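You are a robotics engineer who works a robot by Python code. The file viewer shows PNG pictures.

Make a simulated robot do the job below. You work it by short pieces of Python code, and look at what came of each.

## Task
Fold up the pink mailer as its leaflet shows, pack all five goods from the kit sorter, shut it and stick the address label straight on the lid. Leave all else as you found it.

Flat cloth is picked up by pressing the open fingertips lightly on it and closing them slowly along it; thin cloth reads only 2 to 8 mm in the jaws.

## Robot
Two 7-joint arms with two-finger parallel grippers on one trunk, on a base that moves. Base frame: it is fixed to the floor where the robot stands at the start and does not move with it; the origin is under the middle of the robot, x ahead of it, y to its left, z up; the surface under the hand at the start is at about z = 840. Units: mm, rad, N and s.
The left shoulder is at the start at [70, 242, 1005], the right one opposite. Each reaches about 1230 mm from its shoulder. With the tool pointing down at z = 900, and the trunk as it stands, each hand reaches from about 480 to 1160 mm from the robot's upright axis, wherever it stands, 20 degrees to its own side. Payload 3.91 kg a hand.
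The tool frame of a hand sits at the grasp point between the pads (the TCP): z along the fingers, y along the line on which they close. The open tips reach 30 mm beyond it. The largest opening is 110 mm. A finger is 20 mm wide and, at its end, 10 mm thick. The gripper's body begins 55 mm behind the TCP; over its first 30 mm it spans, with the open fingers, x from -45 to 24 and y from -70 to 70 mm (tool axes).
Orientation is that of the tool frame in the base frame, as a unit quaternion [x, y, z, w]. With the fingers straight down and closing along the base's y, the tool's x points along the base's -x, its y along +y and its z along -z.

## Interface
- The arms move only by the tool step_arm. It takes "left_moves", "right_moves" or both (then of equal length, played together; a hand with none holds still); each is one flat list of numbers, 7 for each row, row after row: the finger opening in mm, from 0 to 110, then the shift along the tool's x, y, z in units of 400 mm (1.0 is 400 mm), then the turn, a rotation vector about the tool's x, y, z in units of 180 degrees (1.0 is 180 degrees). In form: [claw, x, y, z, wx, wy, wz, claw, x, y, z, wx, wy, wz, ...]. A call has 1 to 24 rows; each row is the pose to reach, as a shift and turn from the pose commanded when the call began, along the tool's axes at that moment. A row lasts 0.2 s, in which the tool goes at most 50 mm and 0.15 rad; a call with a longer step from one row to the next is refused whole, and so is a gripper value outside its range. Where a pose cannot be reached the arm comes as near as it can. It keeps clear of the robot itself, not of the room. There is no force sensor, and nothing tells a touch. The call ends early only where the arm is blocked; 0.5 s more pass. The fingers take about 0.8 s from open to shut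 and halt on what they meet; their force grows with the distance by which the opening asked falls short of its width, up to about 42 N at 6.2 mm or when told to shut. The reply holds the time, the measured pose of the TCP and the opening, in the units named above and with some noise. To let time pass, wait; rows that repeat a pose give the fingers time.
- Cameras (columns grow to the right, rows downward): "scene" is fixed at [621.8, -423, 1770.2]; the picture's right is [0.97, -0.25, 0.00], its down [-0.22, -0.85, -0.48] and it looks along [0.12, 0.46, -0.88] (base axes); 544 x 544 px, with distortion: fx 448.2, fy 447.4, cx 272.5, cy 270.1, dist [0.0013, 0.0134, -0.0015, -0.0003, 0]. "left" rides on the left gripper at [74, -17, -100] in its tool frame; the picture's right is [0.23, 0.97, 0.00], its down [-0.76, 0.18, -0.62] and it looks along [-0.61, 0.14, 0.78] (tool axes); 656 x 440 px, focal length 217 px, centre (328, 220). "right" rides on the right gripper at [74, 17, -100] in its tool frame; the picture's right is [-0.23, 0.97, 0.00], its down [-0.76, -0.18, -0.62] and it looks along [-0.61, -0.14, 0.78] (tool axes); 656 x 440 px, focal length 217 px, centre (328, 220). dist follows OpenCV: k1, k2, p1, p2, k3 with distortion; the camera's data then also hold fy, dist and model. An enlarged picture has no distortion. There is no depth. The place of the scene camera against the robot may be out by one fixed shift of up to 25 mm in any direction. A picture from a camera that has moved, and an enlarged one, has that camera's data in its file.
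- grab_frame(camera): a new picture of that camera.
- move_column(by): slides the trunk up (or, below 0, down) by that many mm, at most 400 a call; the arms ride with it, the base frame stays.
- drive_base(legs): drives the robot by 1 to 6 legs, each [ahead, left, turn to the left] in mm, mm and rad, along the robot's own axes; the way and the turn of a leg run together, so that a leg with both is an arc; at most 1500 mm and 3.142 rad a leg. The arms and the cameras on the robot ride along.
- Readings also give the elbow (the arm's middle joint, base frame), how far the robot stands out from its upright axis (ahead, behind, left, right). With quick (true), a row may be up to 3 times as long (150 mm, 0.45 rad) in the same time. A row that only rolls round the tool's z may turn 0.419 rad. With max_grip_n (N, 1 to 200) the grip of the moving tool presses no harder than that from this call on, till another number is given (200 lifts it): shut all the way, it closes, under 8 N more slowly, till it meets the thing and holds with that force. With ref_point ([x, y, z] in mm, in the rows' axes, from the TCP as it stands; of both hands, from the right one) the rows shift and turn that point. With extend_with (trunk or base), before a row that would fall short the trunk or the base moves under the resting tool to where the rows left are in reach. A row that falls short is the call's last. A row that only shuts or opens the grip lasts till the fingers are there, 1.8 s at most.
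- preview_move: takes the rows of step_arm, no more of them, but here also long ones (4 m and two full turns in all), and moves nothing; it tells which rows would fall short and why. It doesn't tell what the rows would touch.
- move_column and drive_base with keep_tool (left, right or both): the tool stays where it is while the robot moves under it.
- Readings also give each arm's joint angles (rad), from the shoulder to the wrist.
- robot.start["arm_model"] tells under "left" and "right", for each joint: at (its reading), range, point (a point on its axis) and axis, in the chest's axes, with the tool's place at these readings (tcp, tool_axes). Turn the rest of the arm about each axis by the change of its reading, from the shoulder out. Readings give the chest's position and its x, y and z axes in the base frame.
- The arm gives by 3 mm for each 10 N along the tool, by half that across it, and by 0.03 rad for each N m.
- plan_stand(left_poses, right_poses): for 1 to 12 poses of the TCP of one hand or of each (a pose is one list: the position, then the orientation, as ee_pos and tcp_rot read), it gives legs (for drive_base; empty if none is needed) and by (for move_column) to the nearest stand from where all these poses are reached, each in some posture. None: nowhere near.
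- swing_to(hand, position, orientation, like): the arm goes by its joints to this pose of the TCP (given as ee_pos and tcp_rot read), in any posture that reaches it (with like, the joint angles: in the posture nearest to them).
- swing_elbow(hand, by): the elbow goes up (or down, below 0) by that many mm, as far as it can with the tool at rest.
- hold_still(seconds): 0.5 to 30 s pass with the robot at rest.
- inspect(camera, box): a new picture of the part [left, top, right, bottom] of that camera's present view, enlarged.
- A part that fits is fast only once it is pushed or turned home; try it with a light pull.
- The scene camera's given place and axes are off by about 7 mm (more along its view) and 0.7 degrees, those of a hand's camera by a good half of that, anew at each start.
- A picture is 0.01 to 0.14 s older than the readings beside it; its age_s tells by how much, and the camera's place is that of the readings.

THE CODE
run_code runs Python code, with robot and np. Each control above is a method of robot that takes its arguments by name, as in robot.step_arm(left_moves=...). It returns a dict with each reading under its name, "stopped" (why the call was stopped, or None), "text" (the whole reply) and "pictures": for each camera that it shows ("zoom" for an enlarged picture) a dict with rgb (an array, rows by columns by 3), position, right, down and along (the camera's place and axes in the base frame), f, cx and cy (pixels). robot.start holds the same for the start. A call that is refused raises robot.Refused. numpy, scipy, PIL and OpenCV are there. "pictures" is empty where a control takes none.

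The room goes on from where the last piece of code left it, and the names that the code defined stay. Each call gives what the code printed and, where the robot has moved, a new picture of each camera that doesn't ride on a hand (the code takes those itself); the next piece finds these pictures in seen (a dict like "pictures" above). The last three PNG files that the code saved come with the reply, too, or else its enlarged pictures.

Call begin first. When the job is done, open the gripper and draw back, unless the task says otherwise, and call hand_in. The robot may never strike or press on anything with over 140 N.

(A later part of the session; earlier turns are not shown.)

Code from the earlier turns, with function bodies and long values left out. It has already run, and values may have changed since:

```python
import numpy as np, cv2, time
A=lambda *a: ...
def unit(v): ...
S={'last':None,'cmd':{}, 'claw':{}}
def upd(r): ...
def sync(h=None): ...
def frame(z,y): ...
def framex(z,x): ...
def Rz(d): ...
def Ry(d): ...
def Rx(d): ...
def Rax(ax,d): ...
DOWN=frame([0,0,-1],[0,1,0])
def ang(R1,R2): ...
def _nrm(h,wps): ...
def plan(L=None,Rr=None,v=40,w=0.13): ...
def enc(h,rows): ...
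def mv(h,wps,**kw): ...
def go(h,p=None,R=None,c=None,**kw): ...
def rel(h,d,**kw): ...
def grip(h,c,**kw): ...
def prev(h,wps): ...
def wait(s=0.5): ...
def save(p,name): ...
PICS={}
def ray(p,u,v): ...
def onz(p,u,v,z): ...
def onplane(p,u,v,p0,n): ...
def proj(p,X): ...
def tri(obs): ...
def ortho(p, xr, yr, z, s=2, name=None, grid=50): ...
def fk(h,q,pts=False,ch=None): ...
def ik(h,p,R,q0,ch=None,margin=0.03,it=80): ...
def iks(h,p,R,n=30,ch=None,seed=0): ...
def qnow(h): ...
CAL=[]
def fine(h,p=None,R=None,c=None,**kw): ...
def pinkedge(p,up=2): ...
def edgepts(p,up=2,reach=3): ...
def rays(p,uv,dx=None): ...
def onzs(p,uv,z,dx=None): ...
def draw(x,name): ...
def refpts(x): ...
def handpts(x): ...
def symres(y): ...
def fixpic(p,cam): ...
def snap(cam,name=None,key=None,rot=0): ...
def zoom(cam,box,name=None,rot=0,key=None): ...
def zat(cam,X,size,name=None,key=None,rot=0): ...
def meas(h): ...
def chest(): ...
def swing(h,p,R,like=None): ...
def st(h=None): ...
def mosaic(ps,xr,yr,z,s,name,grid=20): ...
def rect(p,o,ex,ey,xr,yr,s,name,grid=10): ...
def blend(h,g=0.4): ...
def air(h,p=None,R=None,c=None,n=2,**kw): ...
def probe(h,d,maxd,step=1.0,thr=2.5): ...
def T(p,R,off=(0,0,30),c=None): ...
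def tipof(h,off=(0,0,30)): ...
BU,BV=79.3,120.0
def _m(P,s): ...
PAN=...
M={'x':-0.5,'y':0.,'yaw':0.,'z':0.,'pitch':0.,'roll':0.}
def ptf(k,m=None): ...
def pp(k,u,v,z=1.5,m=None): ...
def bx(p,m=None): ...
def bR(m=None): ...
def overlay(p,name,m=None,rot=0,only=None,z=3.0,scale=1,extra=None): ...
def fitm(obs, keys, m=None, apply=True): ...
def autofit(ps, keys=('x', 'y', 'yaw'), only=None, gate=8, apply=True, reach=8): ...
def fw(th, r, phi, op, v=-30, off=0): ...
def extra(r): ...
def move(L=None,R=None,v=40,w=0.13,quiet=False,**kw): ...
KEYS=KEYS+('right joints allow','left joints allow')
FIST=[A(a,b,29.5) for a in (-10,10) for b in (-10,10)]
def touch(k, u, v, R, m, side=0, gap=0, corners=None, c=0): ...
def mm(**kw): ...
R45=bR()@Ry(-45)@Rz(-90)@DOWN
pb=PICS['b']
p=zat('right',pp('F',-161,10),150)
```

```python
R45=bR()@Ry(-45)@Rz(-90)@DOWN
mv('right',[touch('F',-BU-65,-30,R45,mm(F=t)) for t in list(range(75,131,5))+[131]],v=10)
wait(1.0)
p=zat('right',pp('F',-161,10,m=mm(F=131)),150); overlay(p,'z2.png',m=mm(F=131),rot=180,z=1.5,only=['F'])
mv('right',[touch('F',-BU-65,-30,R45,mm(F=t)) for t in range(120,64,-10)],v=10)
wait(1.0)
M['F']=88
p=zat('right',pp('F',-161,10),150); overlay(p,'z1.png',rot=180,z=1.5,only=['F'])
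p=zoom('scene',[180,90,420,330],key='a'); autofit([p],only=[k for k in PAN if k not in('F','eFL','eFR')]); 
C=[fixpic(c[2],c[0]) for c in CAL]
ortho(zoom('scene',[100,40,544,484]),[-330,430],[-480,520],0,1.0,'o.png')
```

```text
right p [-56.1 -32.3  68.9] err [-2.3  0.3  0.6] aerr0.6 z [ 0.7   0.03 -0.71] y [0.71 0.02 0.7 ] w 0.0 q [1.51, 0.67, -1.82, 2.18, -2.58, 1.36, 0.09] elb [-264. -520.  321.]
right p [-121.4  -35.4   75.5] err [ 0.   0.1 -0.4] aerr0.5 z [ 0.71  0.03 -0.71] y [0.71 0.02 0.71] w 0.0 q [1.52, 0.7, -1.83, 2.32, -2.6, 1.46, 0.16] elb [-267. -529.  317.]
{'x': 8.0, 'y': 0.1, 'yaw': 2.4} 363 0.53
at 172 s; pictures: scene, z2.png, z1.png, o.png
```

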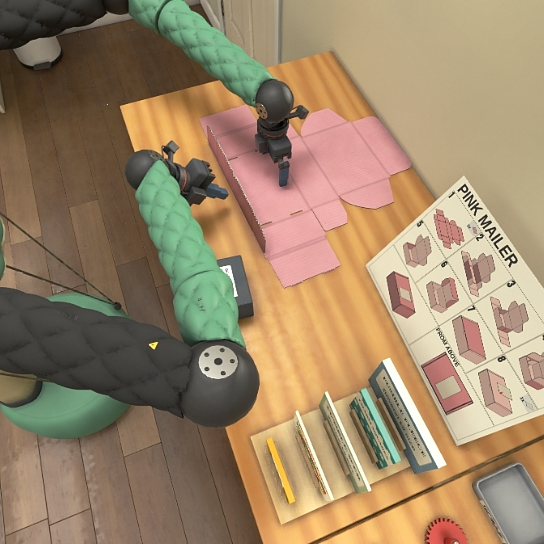

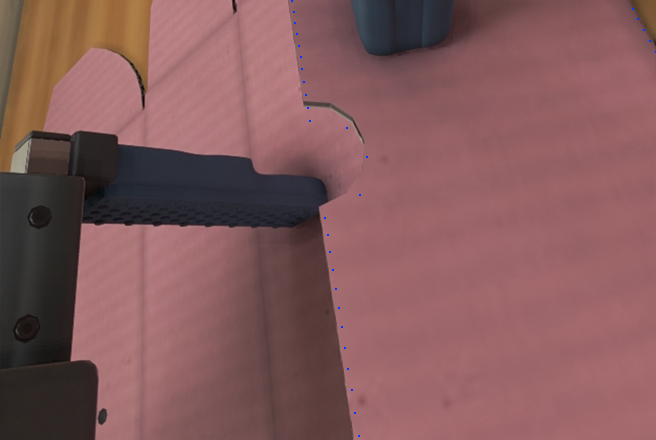

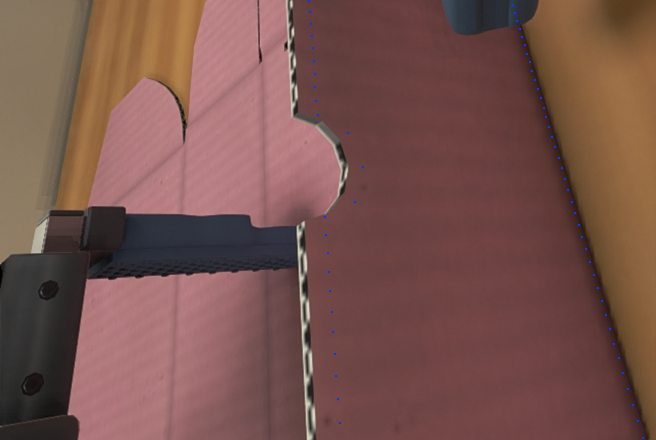

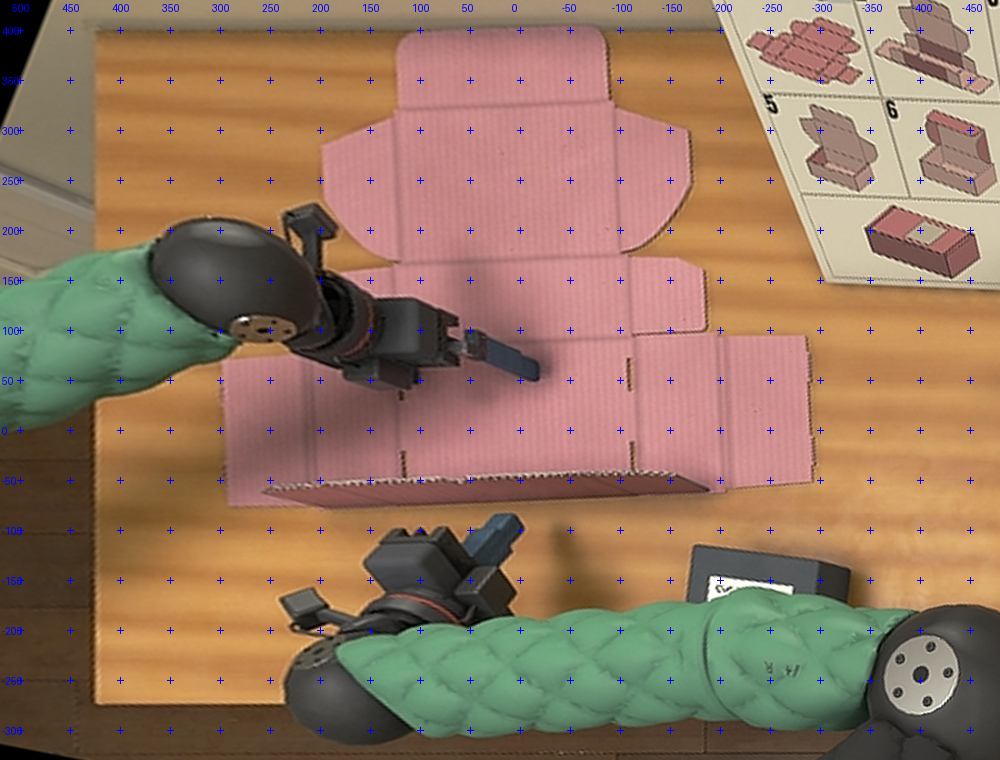

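```python
M['F']=92.5
mv('left',[T([55,40,110],Rz(-179)@DOWN)])
mv('left',[T([150,200,140],Rz(-90)@DOWN),T([240,180,100],DOWN,c=60)],w=0.15)
Rh=bR()@Ry(-10)@DOWN
mv('right',[T([-130,-35,130],R45),T([-60,0,130],Rh,c=110),T(bx([-22,15,110]),Rh)],w=0.15)
air('right',*T(bx([-22,15,20]),Rh)[:2])
mv('right',[T(bx([-22,15,-3]),Rh)],v=5)
def wing(v,z,phi,op,u=240): return T(bx([u,v,z]),bR()@Rx(-phi)@DOWN,(0,op/2,30),op)
air('left',*wing(190,10,4,60))
mv('left',[wing(190,0,4,60)],v=4); print(bR().T@(tipof('left',(0,30,30))-bx([0,0,0])))
p=snap('left'); overlay(p,'z1.png',rot=180)
```

```text
left p [ 56.5  41.1 139.3] err [ 1.5  1.1 -0.7] aerr0.4 z [ 0. -0. -1.] y [ 0.02 -1.    0.  ] w 110.1 q [1.58, 0.47, -1.58, 1.61, 1.57, -1.55, -1.97] elb [-193.  483.  347.]
left p [239.9 182.  131. ] err [-0.1  2.   1. ] aerr0.2 z [ 0. -0. -1.] y [ 0.  1. -0.] w 60.0 q [1.58, 0.43, -1.6, 1.09, 1.58, -1.54, 0.67] elb [-183.  464.  340.]
right p [-20.2  14.5 138.5] err [-0.4  0.6 -1. ] aerr0.3 z [ 0.17  0.01 -0.99] y [-0.04  1.    0.  ] w 109.9 q [1.82, 0.52, -1.88, 1.88, -1.6, 1.28, -1.83] elb [-228. -447.  446.]
right p [-19.7  14.7  49.8] err [0.1 0.8 0.3] aerr0.3 z [ 0.17  0.01 -0.99] y [-0.04  1.    0.  ] w 109.9 q [1.73, 0.5, -1.94, 1.87, -1.7, 1.2, -1.79] elb [-216. -439.  400.]
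right p [-20.4  14.2  32.7] err [-0.5  0.3  6.2] aerr0.2 z [ 0.17  0.01 -0.98] y [-0.04  1.    0.  ] w 109.9 q [1.71, 0.49, -1.95, 1.86, -1.73, 1.19, -1.79] elb [-215. -436.  387.]
left p [241.1 173.2  41.5] err [ 0.1  1.  -0.5] aerr0.2 z [ 0.   -0.07 -1.  ] y [-0.04  1.   -0.07] w 60.0 q [1.49, 0.42, -1.6, 1.07, 1.58, -1.43, 0.7] elb [-187.  461.  290.]
left p [239.8 172.8  32.1] err [-1.1  0.5  0.1] aerr0.2 z [ 0.   -0.07 -1.  ] y [-0.04  1.   -0.07] w 60.0 q [1.48, 0.42, -1.6, 1.06, 1.58, -1.42, 0.69] elb [-188.  460.  280.]
[238.85173243 190.5010531    0.01666375]
at 190 s; pictures: scene, z1.png
```

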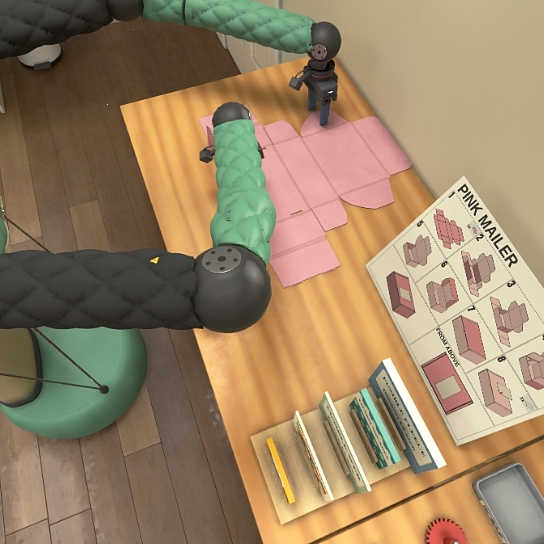

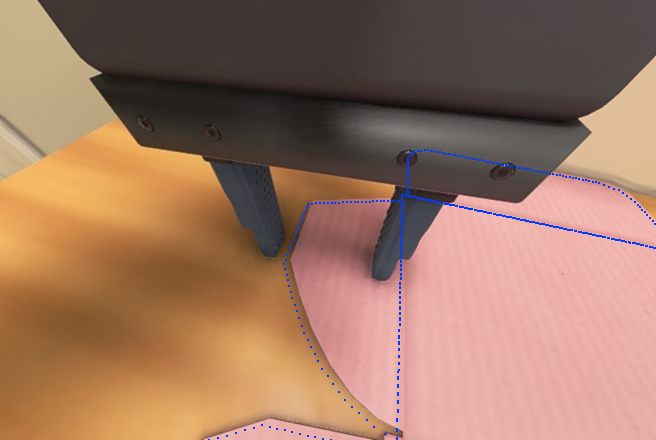

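```python
w0=S['last']['left_gripper_width']
for v in np.arange(185,174,-1.5):
    mv('left',[wing(v,0,4,60)],v=4,quiet=True); w=S['last']['left_gripper_width']; print(v,(bR().T@(tipof('left',(0,30,30))-bx([0,0,0]))).round(1),w)
    if w>w0+0.35: break
mv('left',[wing(v-0.7,8,4,60,239.8),wing(v-2,16,4,60,239.2),wing(v-4,25,6,60,238)],v=8)
p=snap('left'); overlay(p,'z1.png',rot=180)
p=zoom('scene',[260,70,430,240],key='a'); overlay(p,'o.png',scale=1.4)
```

```text
185.0 [239.5 186.    0. ] 60.0
183.5 [240.  184.3   1.4] 60.0
182.0 [239.2 182.    0.1] 60.0
180.5 [239.4 180.9   0.1] 60.0
179.0 [239.5 181.1   1.4] 60.2
177.5 [238.9 180.2   1.4] 60.3
176.0 [240.5 179.3   1.4] 60.3
174.5 [239.6 176.5   1.3] 60.8
left p [239.1 154.1  59.9] err [-0.6  0.3  1.9] aerr0.2 z [ 0.01 -0.1  -0.99] y [-0.04  0.99 -0.1 ] w 60.2 q [1.49, 0.42, -1.56, 1.08, 1.59, -1.44, 0.71] elb [-185.  455.  290.]
at 196 s; pictures: scene, z1.png, o.png
```

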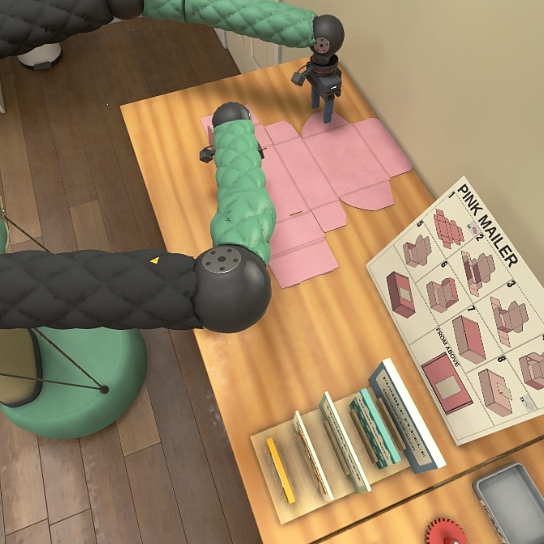

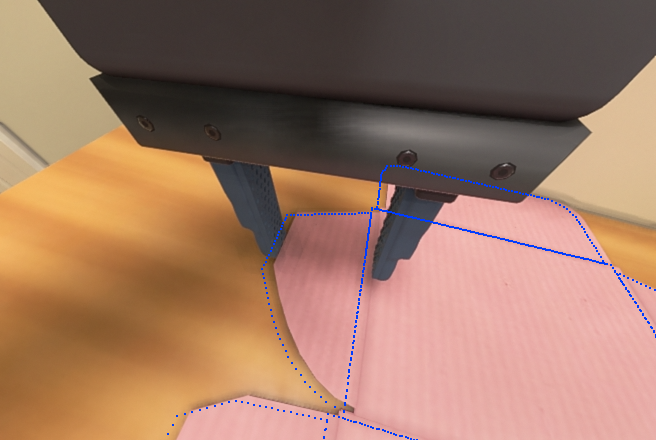

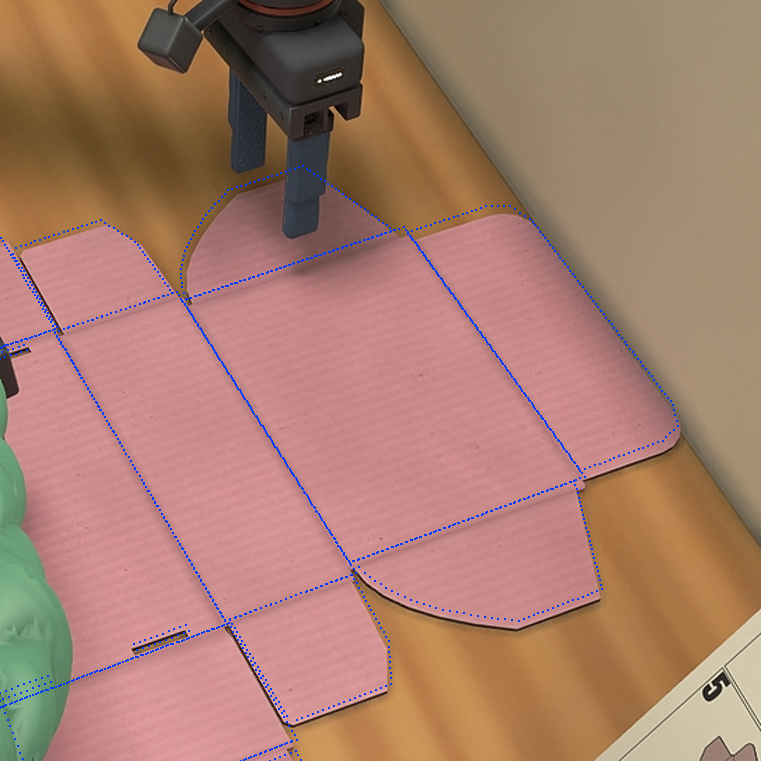

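```python
p=zoom('scene',[180,90,420,330],key='a'); autofit([p],only=[k for k in PAN if k not in('F','eFL','eFR')])
def loc(h,off): return (bR().T@(tipof(h,off)-bx([0,0,0]))).round(1)
mv('left',[wing(192,25,3,90),wing(190,8,3,90)],v=15)
mv('left',[wing(189,-2,3,90)],v=4); print(loc('left',(0,45,30)))
w0=S['last']['left_gripper_width']
for v in np.arange(185,174,-1.5):
    mv('left',[wing(v,-2,3,90)],v=4,quiet=True); w=S['last']['left_gripper_width']; print(v,loc('left',(0,45,30)),w)
    if w>w0+0.25: break
p=zat('left',bx([240,184,0]),90); overlay(p,'z2.png',rot=180)
mv('left',[wing(v-0.7,6,3,90,239.8),wing(v-2,14,3,90,239.2)],v=8)
p=snap('left'); overlay(p,'z1.png',rot=180)
p=zoom('scene',[260,70,430,240],key='a'); overlay(p,'o.png',scale=1.4)
```

```text
{'x': 7.3, 'y': -0.9, 'yaw': 1.5} 337 0.53
left p [243.8 152.2  42.6] err [0.3 0.4 2.3] aerr0.3 z [ 0.01 -0.05 -1.  ] y [-0.03  1.   -0.05] w 89.8 q [1.5, 0.39, -1.61, 1.05, 1.58, -1.44, 0.7] elb [-181.  443.  288.]
left p [243.9 149.9  32.5] err [ 0.4 -0.9  2.2] aerr0.3 z [ 0.01 -0.05 -1.  ] y [-0.03  1.   -0.05] w 89.8 q [1.49, 0.39, -1.61, 1.04, 1.57, -1.43, 0.69] elb [-181.  441.  282.]
[240.5 188.    0.1]
185.0 [240.2 184.5   0.4] 89.9
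183.5 [239.6 184.   -0.6] 89.9
182.0 [240.  182.2   0.7] 89.9
180.5 [240.2 182.2   0.8] 89.9
179.0 [239.4 180.6  -0.7] 90.6
left p [243.5 141.2  46.3] err [ 0.5  2.4 -0. ] aerr0.5 z [ 0.01 -0.05 -1.  ] y [-0.02  1.   -0.05] w 90.6 q [1.5, 0.38, -1.6, 1.05, 1.57, -1.45, 0.7] elb [-180.  436.  289.]
at 201 s; pictures: scene, z2.png, z1.png, o.png
```

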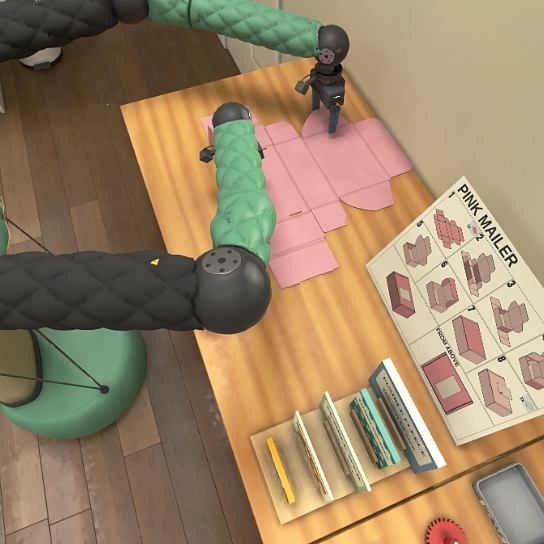

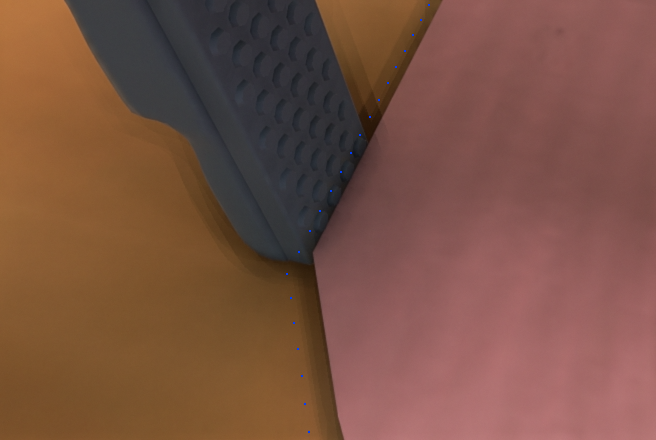

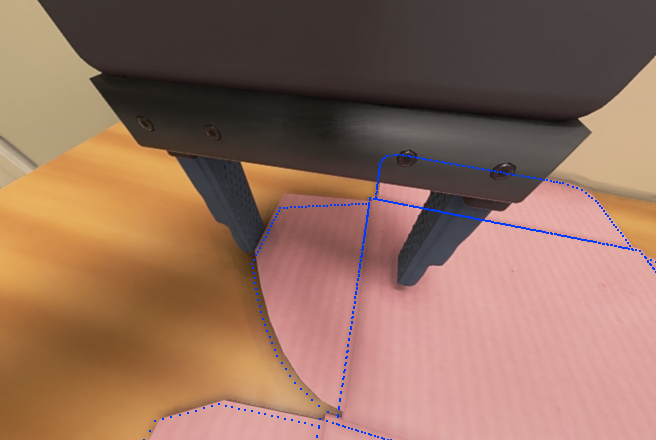

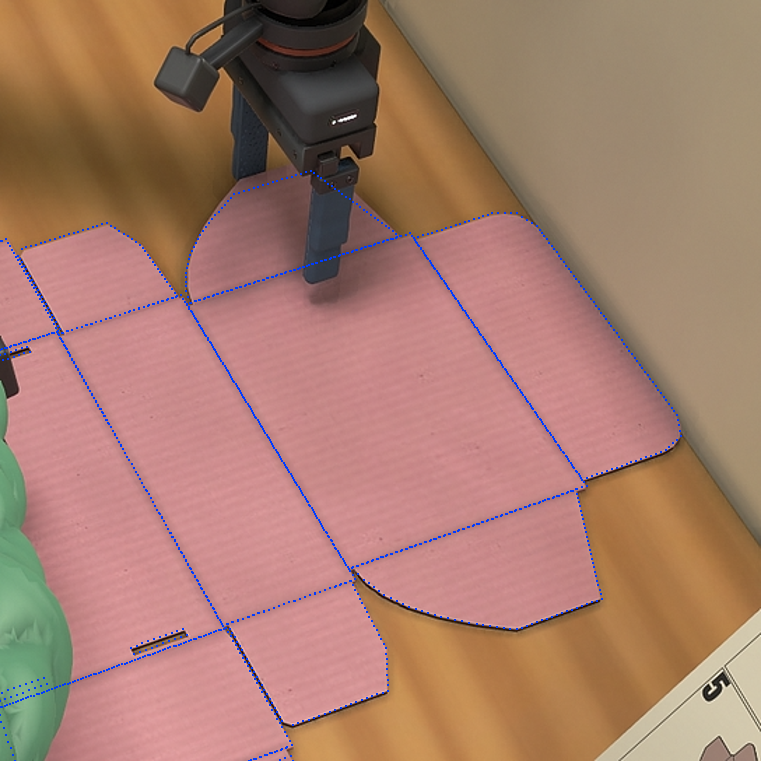

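```python
def wa(om,r,phi,op=90,u=239,lift=0): 
    t=np.radians(om); return wing(110+r*np.cos(t),1.5+r*np.sin(t)-2+lift,phi,op,u)
mv('left',[wa(16,68,8),wa(22,68,18),wa(28,68,30),wa(32,68,42),wa(34,66,50)],v=8,w=0.08)
p=snap('left'); overlay(p,'z1.png',rot=180)
p=zoom('scene',[260,70,430,240],key='a'); overlay(p,'o.png',scale=1.4)
```

```text
left p [239.9 165.5  91.2] err [-2.2  1.5  1. ] aerr0.4 z [ 0.02 -0.76 -0.65] y [-0.01  0.65 -0.76] w 90.0 q [1.27, 0.54, -1.18, 1.09, 2.01, -1.22, 0.41] elb [-228.  516.  202.]
at 204 s; pictures: scene, z1.png, o.png
```

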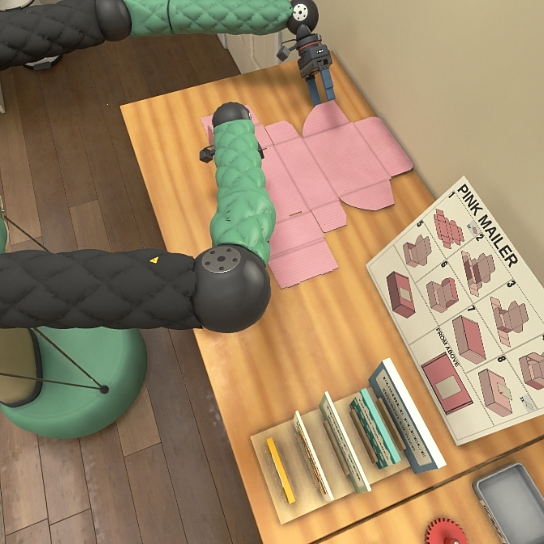

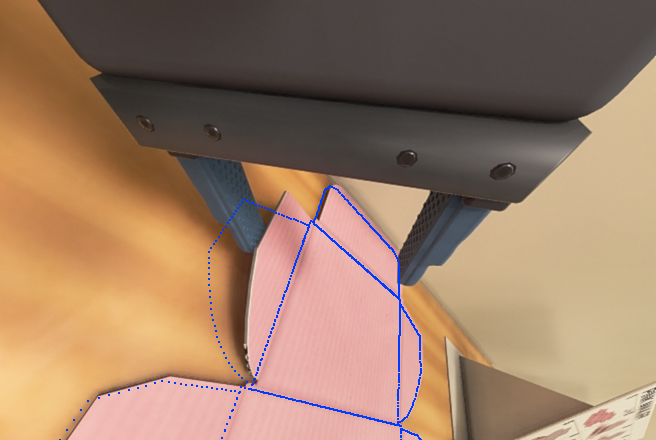

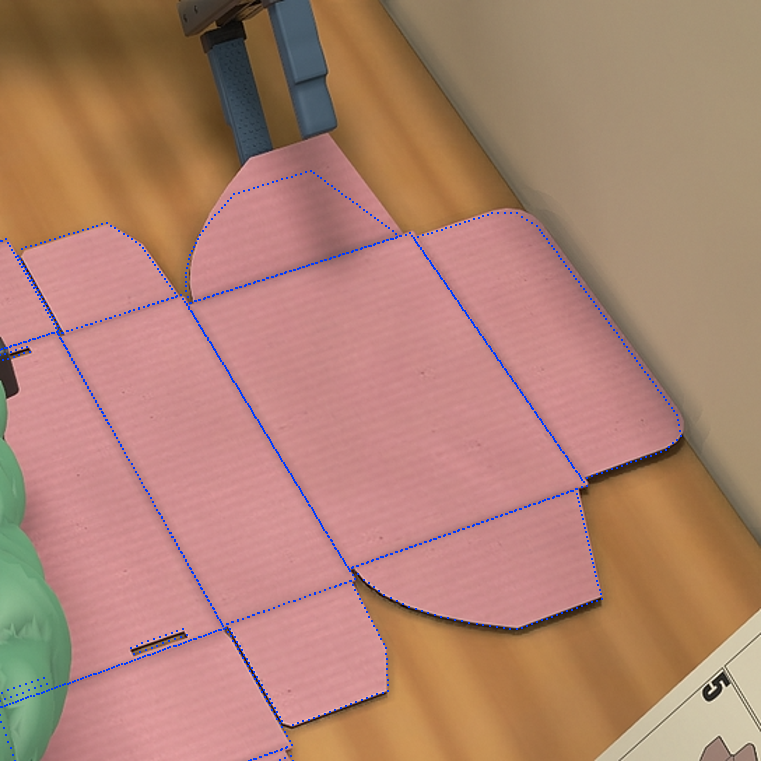

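```python
mv('left',[wing(155,29,58,90,236),wing(140,25,68,90,228),wing(120,24,74,90,220),wing(102,24,76,90,212)],v=8,w=0.08)
p=snap('left'); overlay(p,'z1.png',rot=180)
p=zoom('scene',[260,70,430,240],key='a'); overlay(p,'o.png',scale=1.4)
```

```text
left p [214.8 125.2  74.5] err [-1.3  0.5 -0.4] aerr0.5 z [ 0.03 -0.97 -0.25] y [-0.    0.25 -0.97] w 90.1 q [1.05, 0.5, -0.96, 1.13, 2.26, -1.11, 0.22] elb [-257.  506.  108.]
at 207 s; pictures: scene, z1.png, o.png
```

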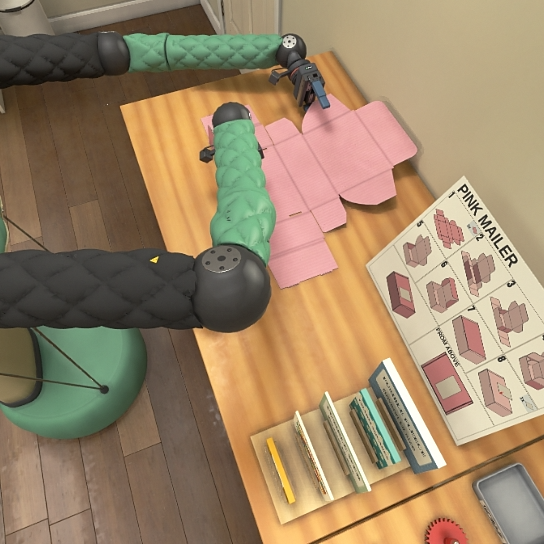

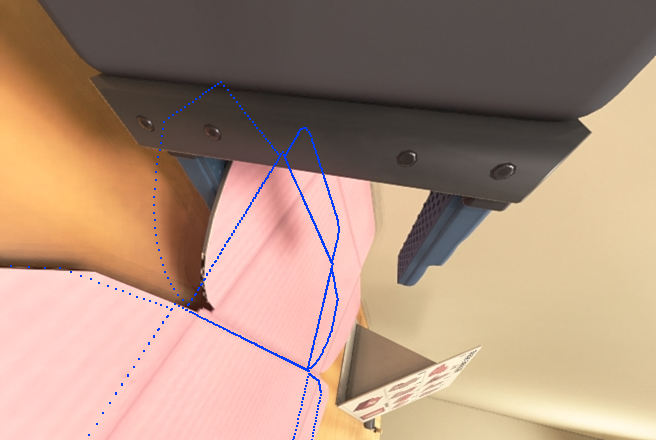

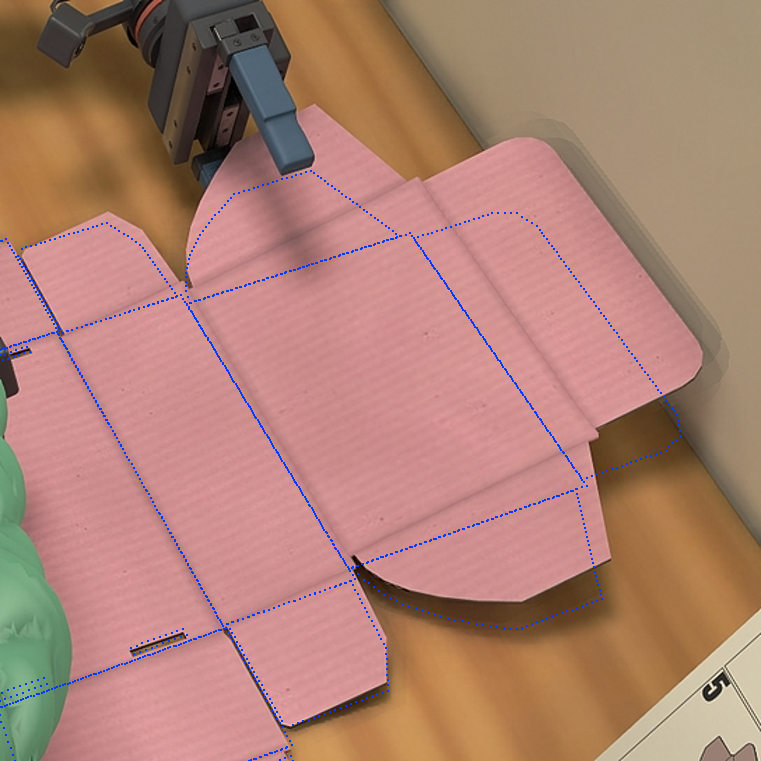

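```python
p=zoom('scene',[180,70,440,330],key='a'); M.update(B=7,lid=6,wL=14)
autofit([p],keys=('x','y','yaw','B','lid','tuck','wR','wL','eBR'),only=[k for k in PAN if k not in('F','eFL','eFR')],gate=10); overlay(p,'o2.png',scale=1.5)
def lidgrip(B,lid,phi,op,u=232,v=102):
    m=mm(B=B,lid=lid); Rk,t=ptf('lid',m)
    return T(Rk@A(u,v,0)+t,Rk@Rx(-phi)@DOWN,(0,op/2,30),op)
print(lidgrip(M['B'],M['lid'],76,90,212)[0],S['cmd']['left'][0])
mv('left',[lidgrip(12,3,76,90,216),lidgrip(20,0,78,80,222),lidgrip(30,0,82,60,228),lidgrip(42,0,88,30,232),lidgrip(48,0,90,14,232)],v=10,w=0.08)
M.update(B=48,lid=0,wL=0,tuck=0,wR=0,eBR=0)
p=snap('left'); overlay(p,'z1.png',rot=180)
p=zoom('scene',[220,30,440,250],key='a'); overlay(p,'o.png',scale=1.4)
```

```text
{'x': 7.2, 'y': -1.3, 'yaw': 1.0, 'B': 9.5, 'lid': 3.8, 'tuck': 0.9, 'wR': 1.7, 'wL': 13.9, 'eBR': 1.3} 261 0.37
[203.18079497 122.3598524   74.73384038] [216.16083708 124.71840862  74.92096455]
left p [180.9 133.2 118.4] err [-1.3 -0.5 -0.3] aerr0.5 z [ 0.02 -1.   -0.  ] y [ 0.75  0.02 -0.66] w 14.4 q [0.89, 0.48, -0.69, 1.25, 2.29, -1.14, -0.61] elb [-294.  503.   45.]
at 210 s; pictures: scene, o2.png, z1.png, o.png
```

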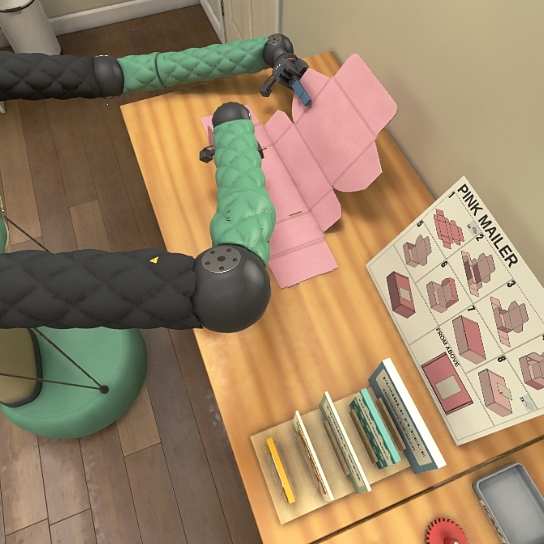

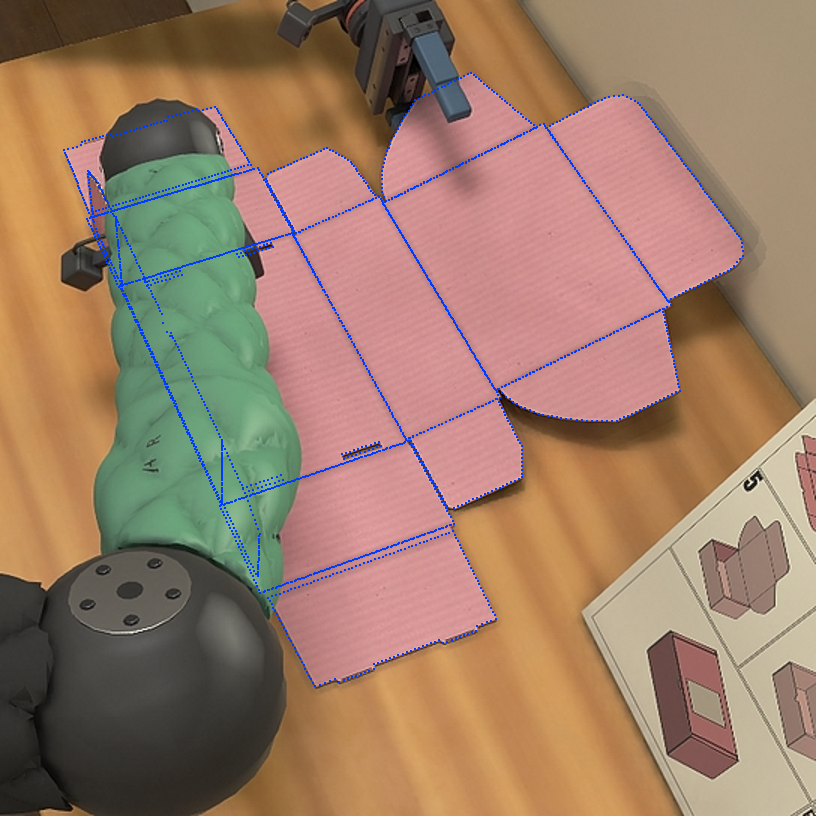

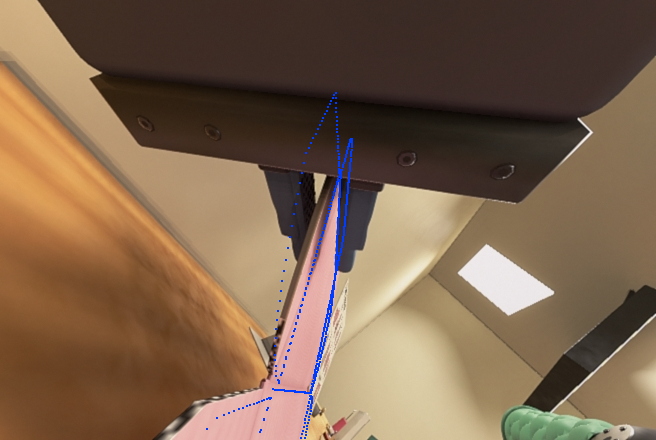

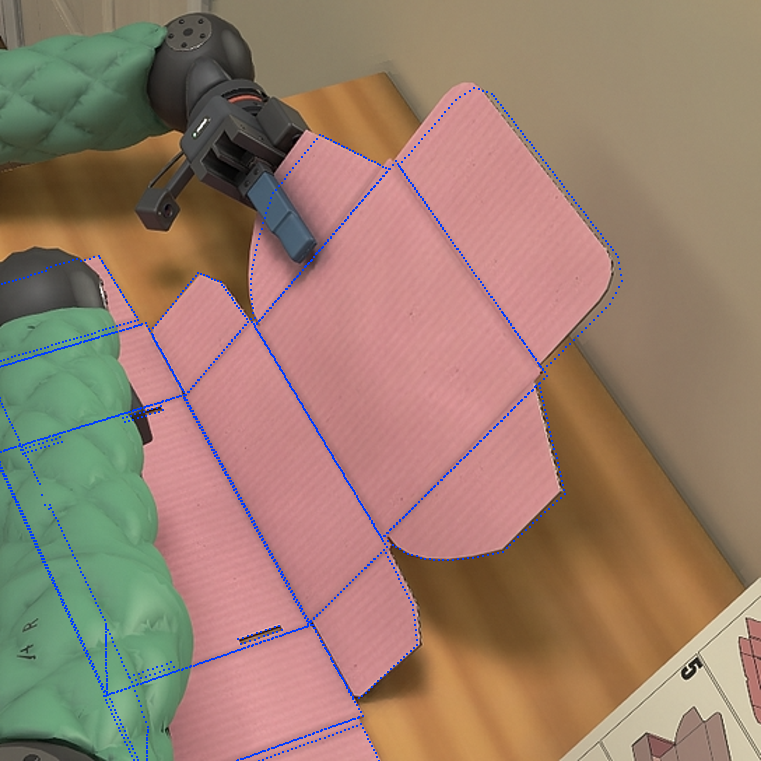

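```python
def elbow(h,by):
    r=upd(robot.swing_elbow(hand=h,by=by)); print(extra(r)); st(h)
elbow('left',250)
def lidgrip(B,lid,op,u=232,v=102):
    m=mm(B=B,lid=lid); Rk,t=ptf('lid',m)
    return T(Rk@A(u,v,1.5)+t,Rk@Rx(-90)@DOWN,(0,0,30),op)
mv('left',[lidgrip(50,0,5),lidgrip(50,0,5)],v=10)
mv('left',[lidgrip(b,0,5) for b in range(55,91,5)],v=14,w=0.1)
M.update(B=90)
p=zoom('scene',[180,20,420,260],key='a'); overlay(p,'o.png',scale=1.4)
```

```text
['left hand out of reach, approached as far as the arm can: row 1']
left p [181.1 133.7 117.6] err [-1.1 -0.1 -1.1] aerr0.3 z [ 0.02 -1.   -0.  ] y [ 0.75  0.01 -0.67] w 14.4 q [1.17, 0.64, -1.26, 1.25, 2.84, -0.98, -0.9] elb [-266.  566.  160.]
left p [181.  134.  117.8] err [-1.2  0.2 -0.7] aerr0.3 z [ 0.02 -1.   -0.  ] y [ 0.77  0.02 -0.64] w 4.6 q [1.15, 0.63, -1.22, 1.25, 2.81, -0.98, -0.92] elb [-269.  563.  154.]
left p [ 85.1 132.8 155.9] err [1.  0.8 1.7] aerr0.4 z [ 0.02 -1.   -0.  ] y [1.   0.02 0.01] w 4.6 q [0.87, 0.67, -0.82, 1.58, 2.42, -0.93, -1.28] elb [-339.  591.   62.]
at 214 s; pictures: scene, o.png
```

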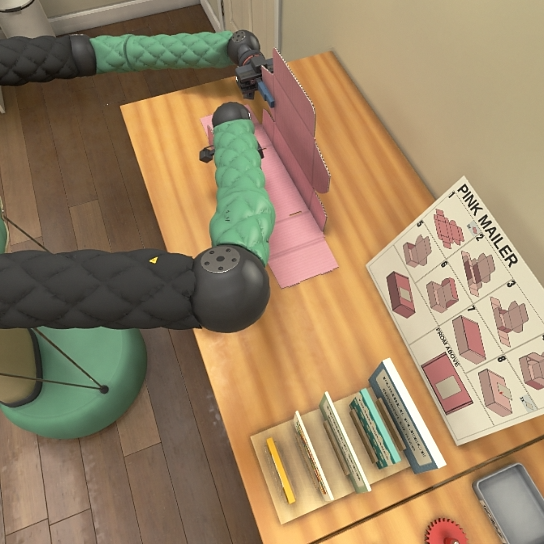

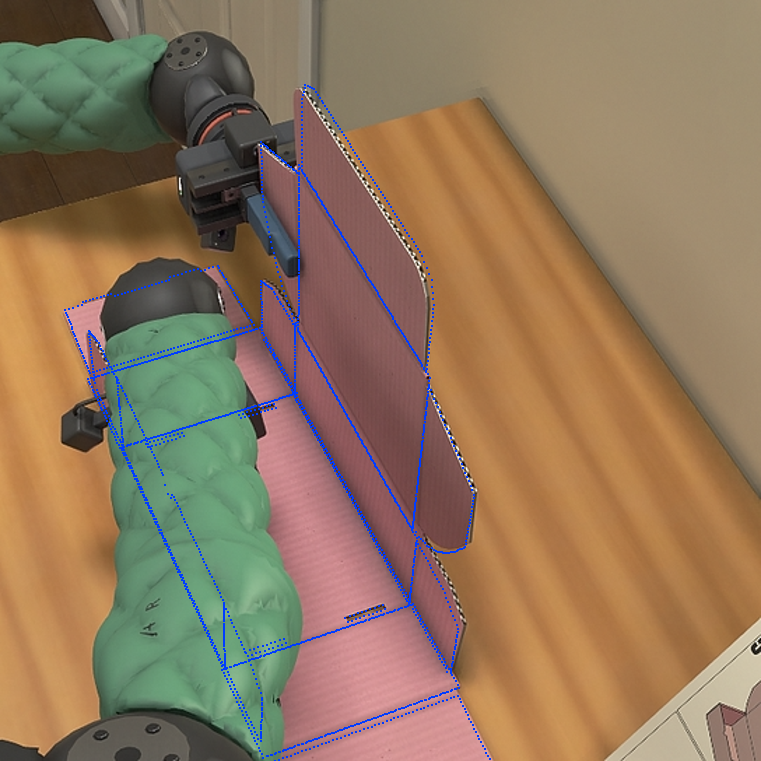

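```python
mv('left',[lidgrip(90,0,1.5),lidgrip(90,0,1.5)],v=10)
mv('left',[lidgrip(b,(90-b)*1.12,1.5) for b in list(range(95,131,5))+[134]],v=8,w=0.1)
wait(1)
M.update(B=134,lid=-49)
p=zoom('scene',[180,20,420,260],key='a'); overlay(p,'o.png',scale=1.4)
mv('left',[lidgrip(b,-49+(134-b)*0.8,1.5) for b in [128,120,112,104,97,92]],v=8,w=0.1)
M.update(B=92,lid=-15)
mv('left',[lidgrip(92,-15,50)],v=10); wait(1)
p=zoom('scene',[180,20,420,260],key='a'); overlay(p,'o2.png',scale=1.4)
```

```text
left p [ 84.8 132.9 156. ] err [0.7 0.9 1.8] aerr0.4 z [ 0.02 -1.   -0.  ] y [1.   0.02 0.01] w 2.5 q [0.87, 0.67, -0.81, 1.58, 2.42, -0.93, -1.29] elb [-340.  593.   65.]
left p [ 33.  131.7 134.4] err [-0.4  0.6  3.6] aerr0.9 z [ 0.02 -1.    0.  ] y [ 1.    0.02 -0.08] w 2.5 q [0.8, 0.74, -0.83, 1.7, 2.43, -0.86, -1.23] elb [-375.  616.   58.]
left p [ 96.1 133.7 153.1] err [-1.5  1.4  0.9] aerr0.3 z [ 0.02 -1.    0.  ] y [ 0.97  0.02 -0.23] w 2.5 q [0.91, 0.68, -0.86, 1.54, 2.47, -0.93, -1.09] elb [-328.  591.   77.]
left p [ 96.9 131.8 151.8] err [-0.2 -0.5 -0.5] aerr0.2 z [ 0.02 -1.    0.  ] y [ 0.98  0.02 -0.22] w 49.7 q [0.91, 0.68, -0.87, 1.54, 2.47, -0.92, -1.11] elb [-330.  592.   80.]
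at 224 s; pictures: scene, o.png, o2.png
```

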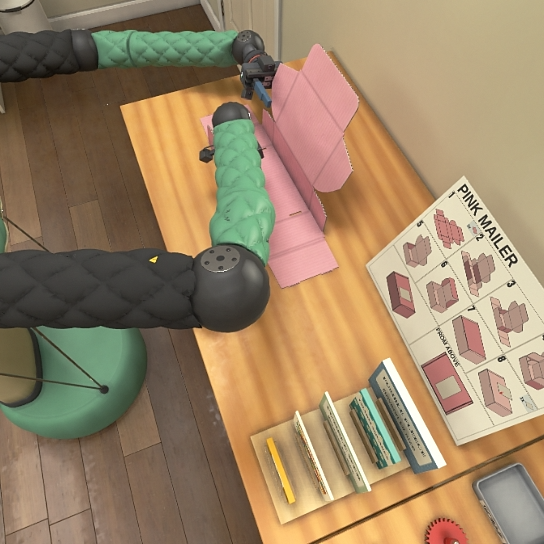

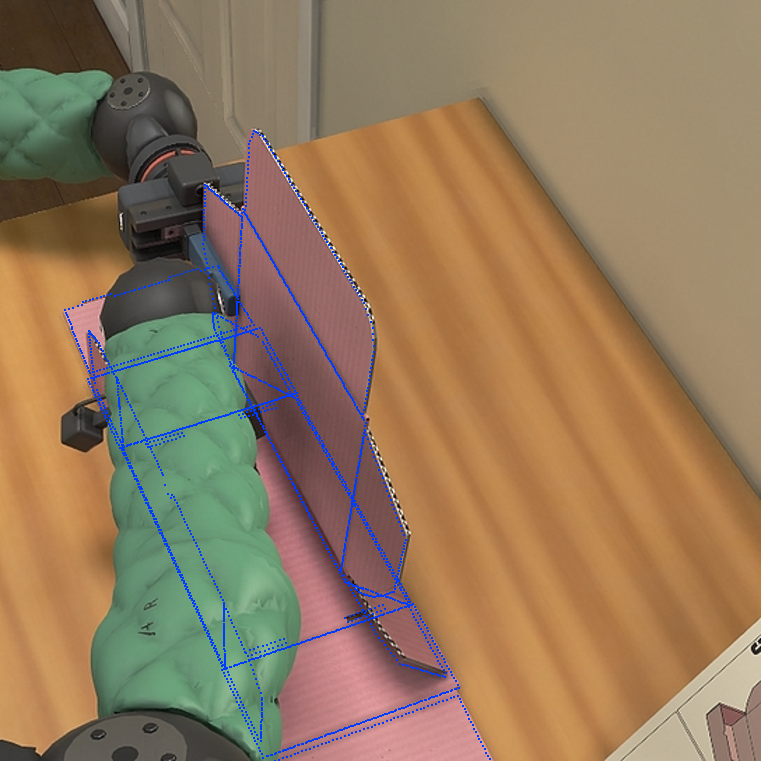

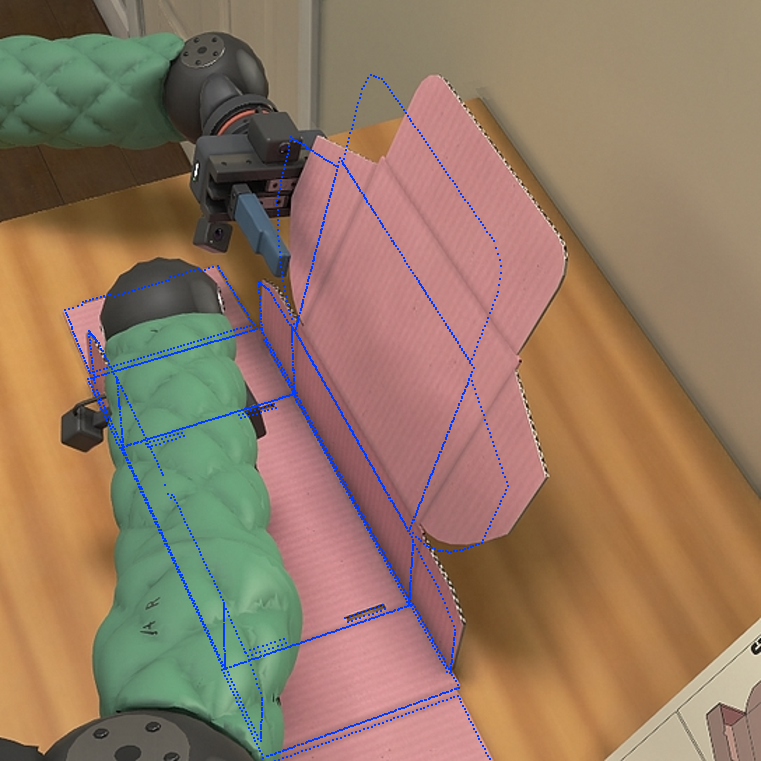

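```python
mv('left',[lidgrip(88,-25,50),lidgrip(86,-30,100)],v=8); wait(1.5)
p=zoom('scene',[200,20,460,280],key='a'); M.update(B=84,lid=-28,wL=8); overlay(p,'o2.png',scale=1.5)
```

```text
left p [129.7 132.5 143. ] err [ 0.5 -0.4  1. ] aerr0.4 z [ 0.01 -1.   -0.  ] y [ 0.83  0.01 -0.56] w 100.4 q [0.95, 0.64, -0.89, 1.44, 2.49, -0.98, -0.78] elb [-309.  572.   83.]
at 227 s; pictures: scene, o2.png
```

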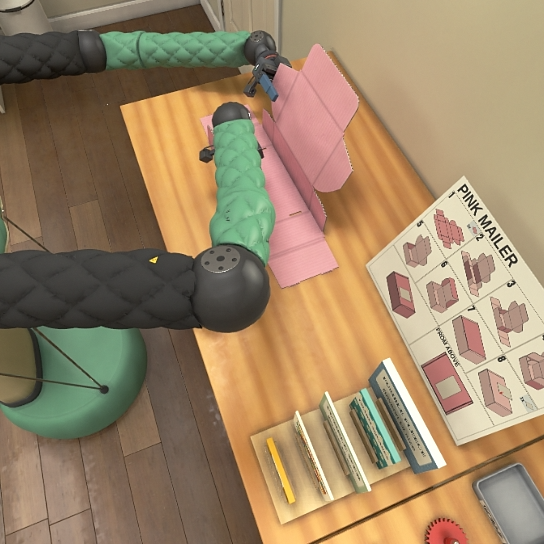

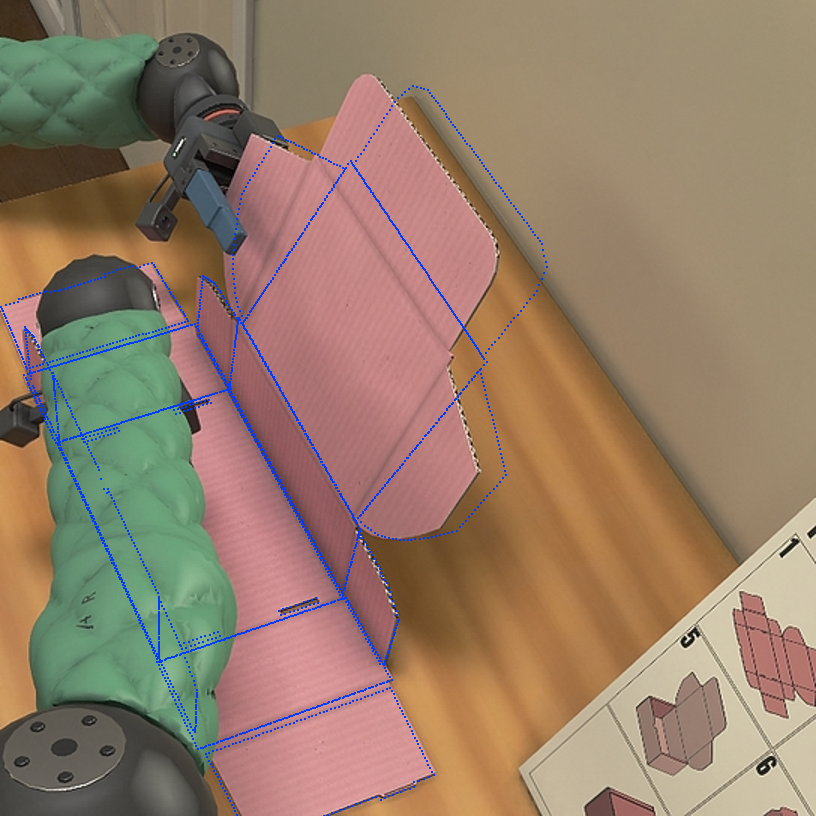

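```python
M.update(B=85,lid=-20)
autofit([p],keys=('x','y','yaw','B','lid','tuck','wR'),only=[k for k in PAN if k not in('F','eFL','eFR')],gate=8); overlay(p,'o2.png',scale=1.5)
b0,l0=M['B'],M['lid']
mv('left',[lidgrip(b0,l0,60),lidgrip(b0,l0,10),lidgrip(b0,l0,1.5),lidgrip(b0,l0,1.5)],v=8)
mv('left',[lidgrip(b,l0+(b-b0)/(142-b0)*(-58-l0),1.5) for b in list(range(90,141,5))+[142]],v=8,w=0.1)
wait(1)
mv('left',[lidgrip(b,-58+(142-b)*0.64,1.5) for b in [136,128,120,112,104,97,92]],v=8,w=0.1)
mv('left',[lidgrip(92,-26,60)],v=10); 
mv('left',[lidgrip(92,-26,60,v=200)],v=20); wait(1)
M.update(B=92,lid=-26)
p=zoom('scene',[200,20,460,280],key='a'); autofit([p],keys=('x','y','yaw','B','lid','tuck','wR','wL'),only=[k for k in PAN if k not in('F','eFL','eFR')],gate=8); overlay(p,'o.png',scale=1.5)
```

```text
{'x': 7.1, 'y': -0.2, 'yaw': 1.4, 'B': 86.8, 'lid': -20.7, 'tuck': 1.3, 'wR': 1.3} 269 0.42
left p [114.7 134.6 148.5] err [-1.5  0.1  0.5] aerr0.2 z [ 0.03 -1.    0.  ] y [ 0.91  0.03 -0.4 ] w 2.1 q [0.91, 0.64, -0.84, 1.49, 2.44, -0.96, -0.91] elb [-323.  577.   74.]
left p [ 25.3 133.3 125.6] err [-0.3  1.   3.4] aerr1.1 z [ 0.03 -1.    0.  ] y [ 1.    0.03 -0.09] w 2.1 q [0.75, 0.72, -0.77, 1.72, 2.38, -0.87, -1.19] elb [-386.  611.   37.]
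left p [108.4 136.  147.7] err [-0.5  1.7 -0.4] aerr0.1 z [ 0.03 -1.    0.  ] y [ 0.91  0.02 -0.41] w 2.1 q [0.9, 0.66, -0.85, 1.51, 2.45, -0.95, -0.91] elb [-327.  578.   70.]
left p [108.7 133.5 148.7] err [-0.3 -0.8  0.6] aerr0.4 z [ 0.03 -1.    0.  ] y [ 0.91  0.02 -0.4 ] w 60.0 q [0.9, 0.65, -0.85, 1.51, 2.45, -0.94, -0.91] elb [-325.  583.   73.]
left p [106.2 232.4 148.6] err [-0.3  0.1  0.5] aerr0.3 z [ 0.03 -1.    0.  ] y [ 0.91  0.02 -0.4 ] w 60.0 q [0.86, 0.75, -0.77, 1.48, 2.5, -1.07, -0.94] elb [-361.  622.   78.]
{'x': 7.2, 'y': -0.5, 'yaw': 1.5, 'B': 91.3, 'lid': -28.2, 'tuck': 0.7, 'wR': 1.4, 'wL': 4.8} 306 0.41
at 241 s; pictures: scene, o2.png, o.png
```

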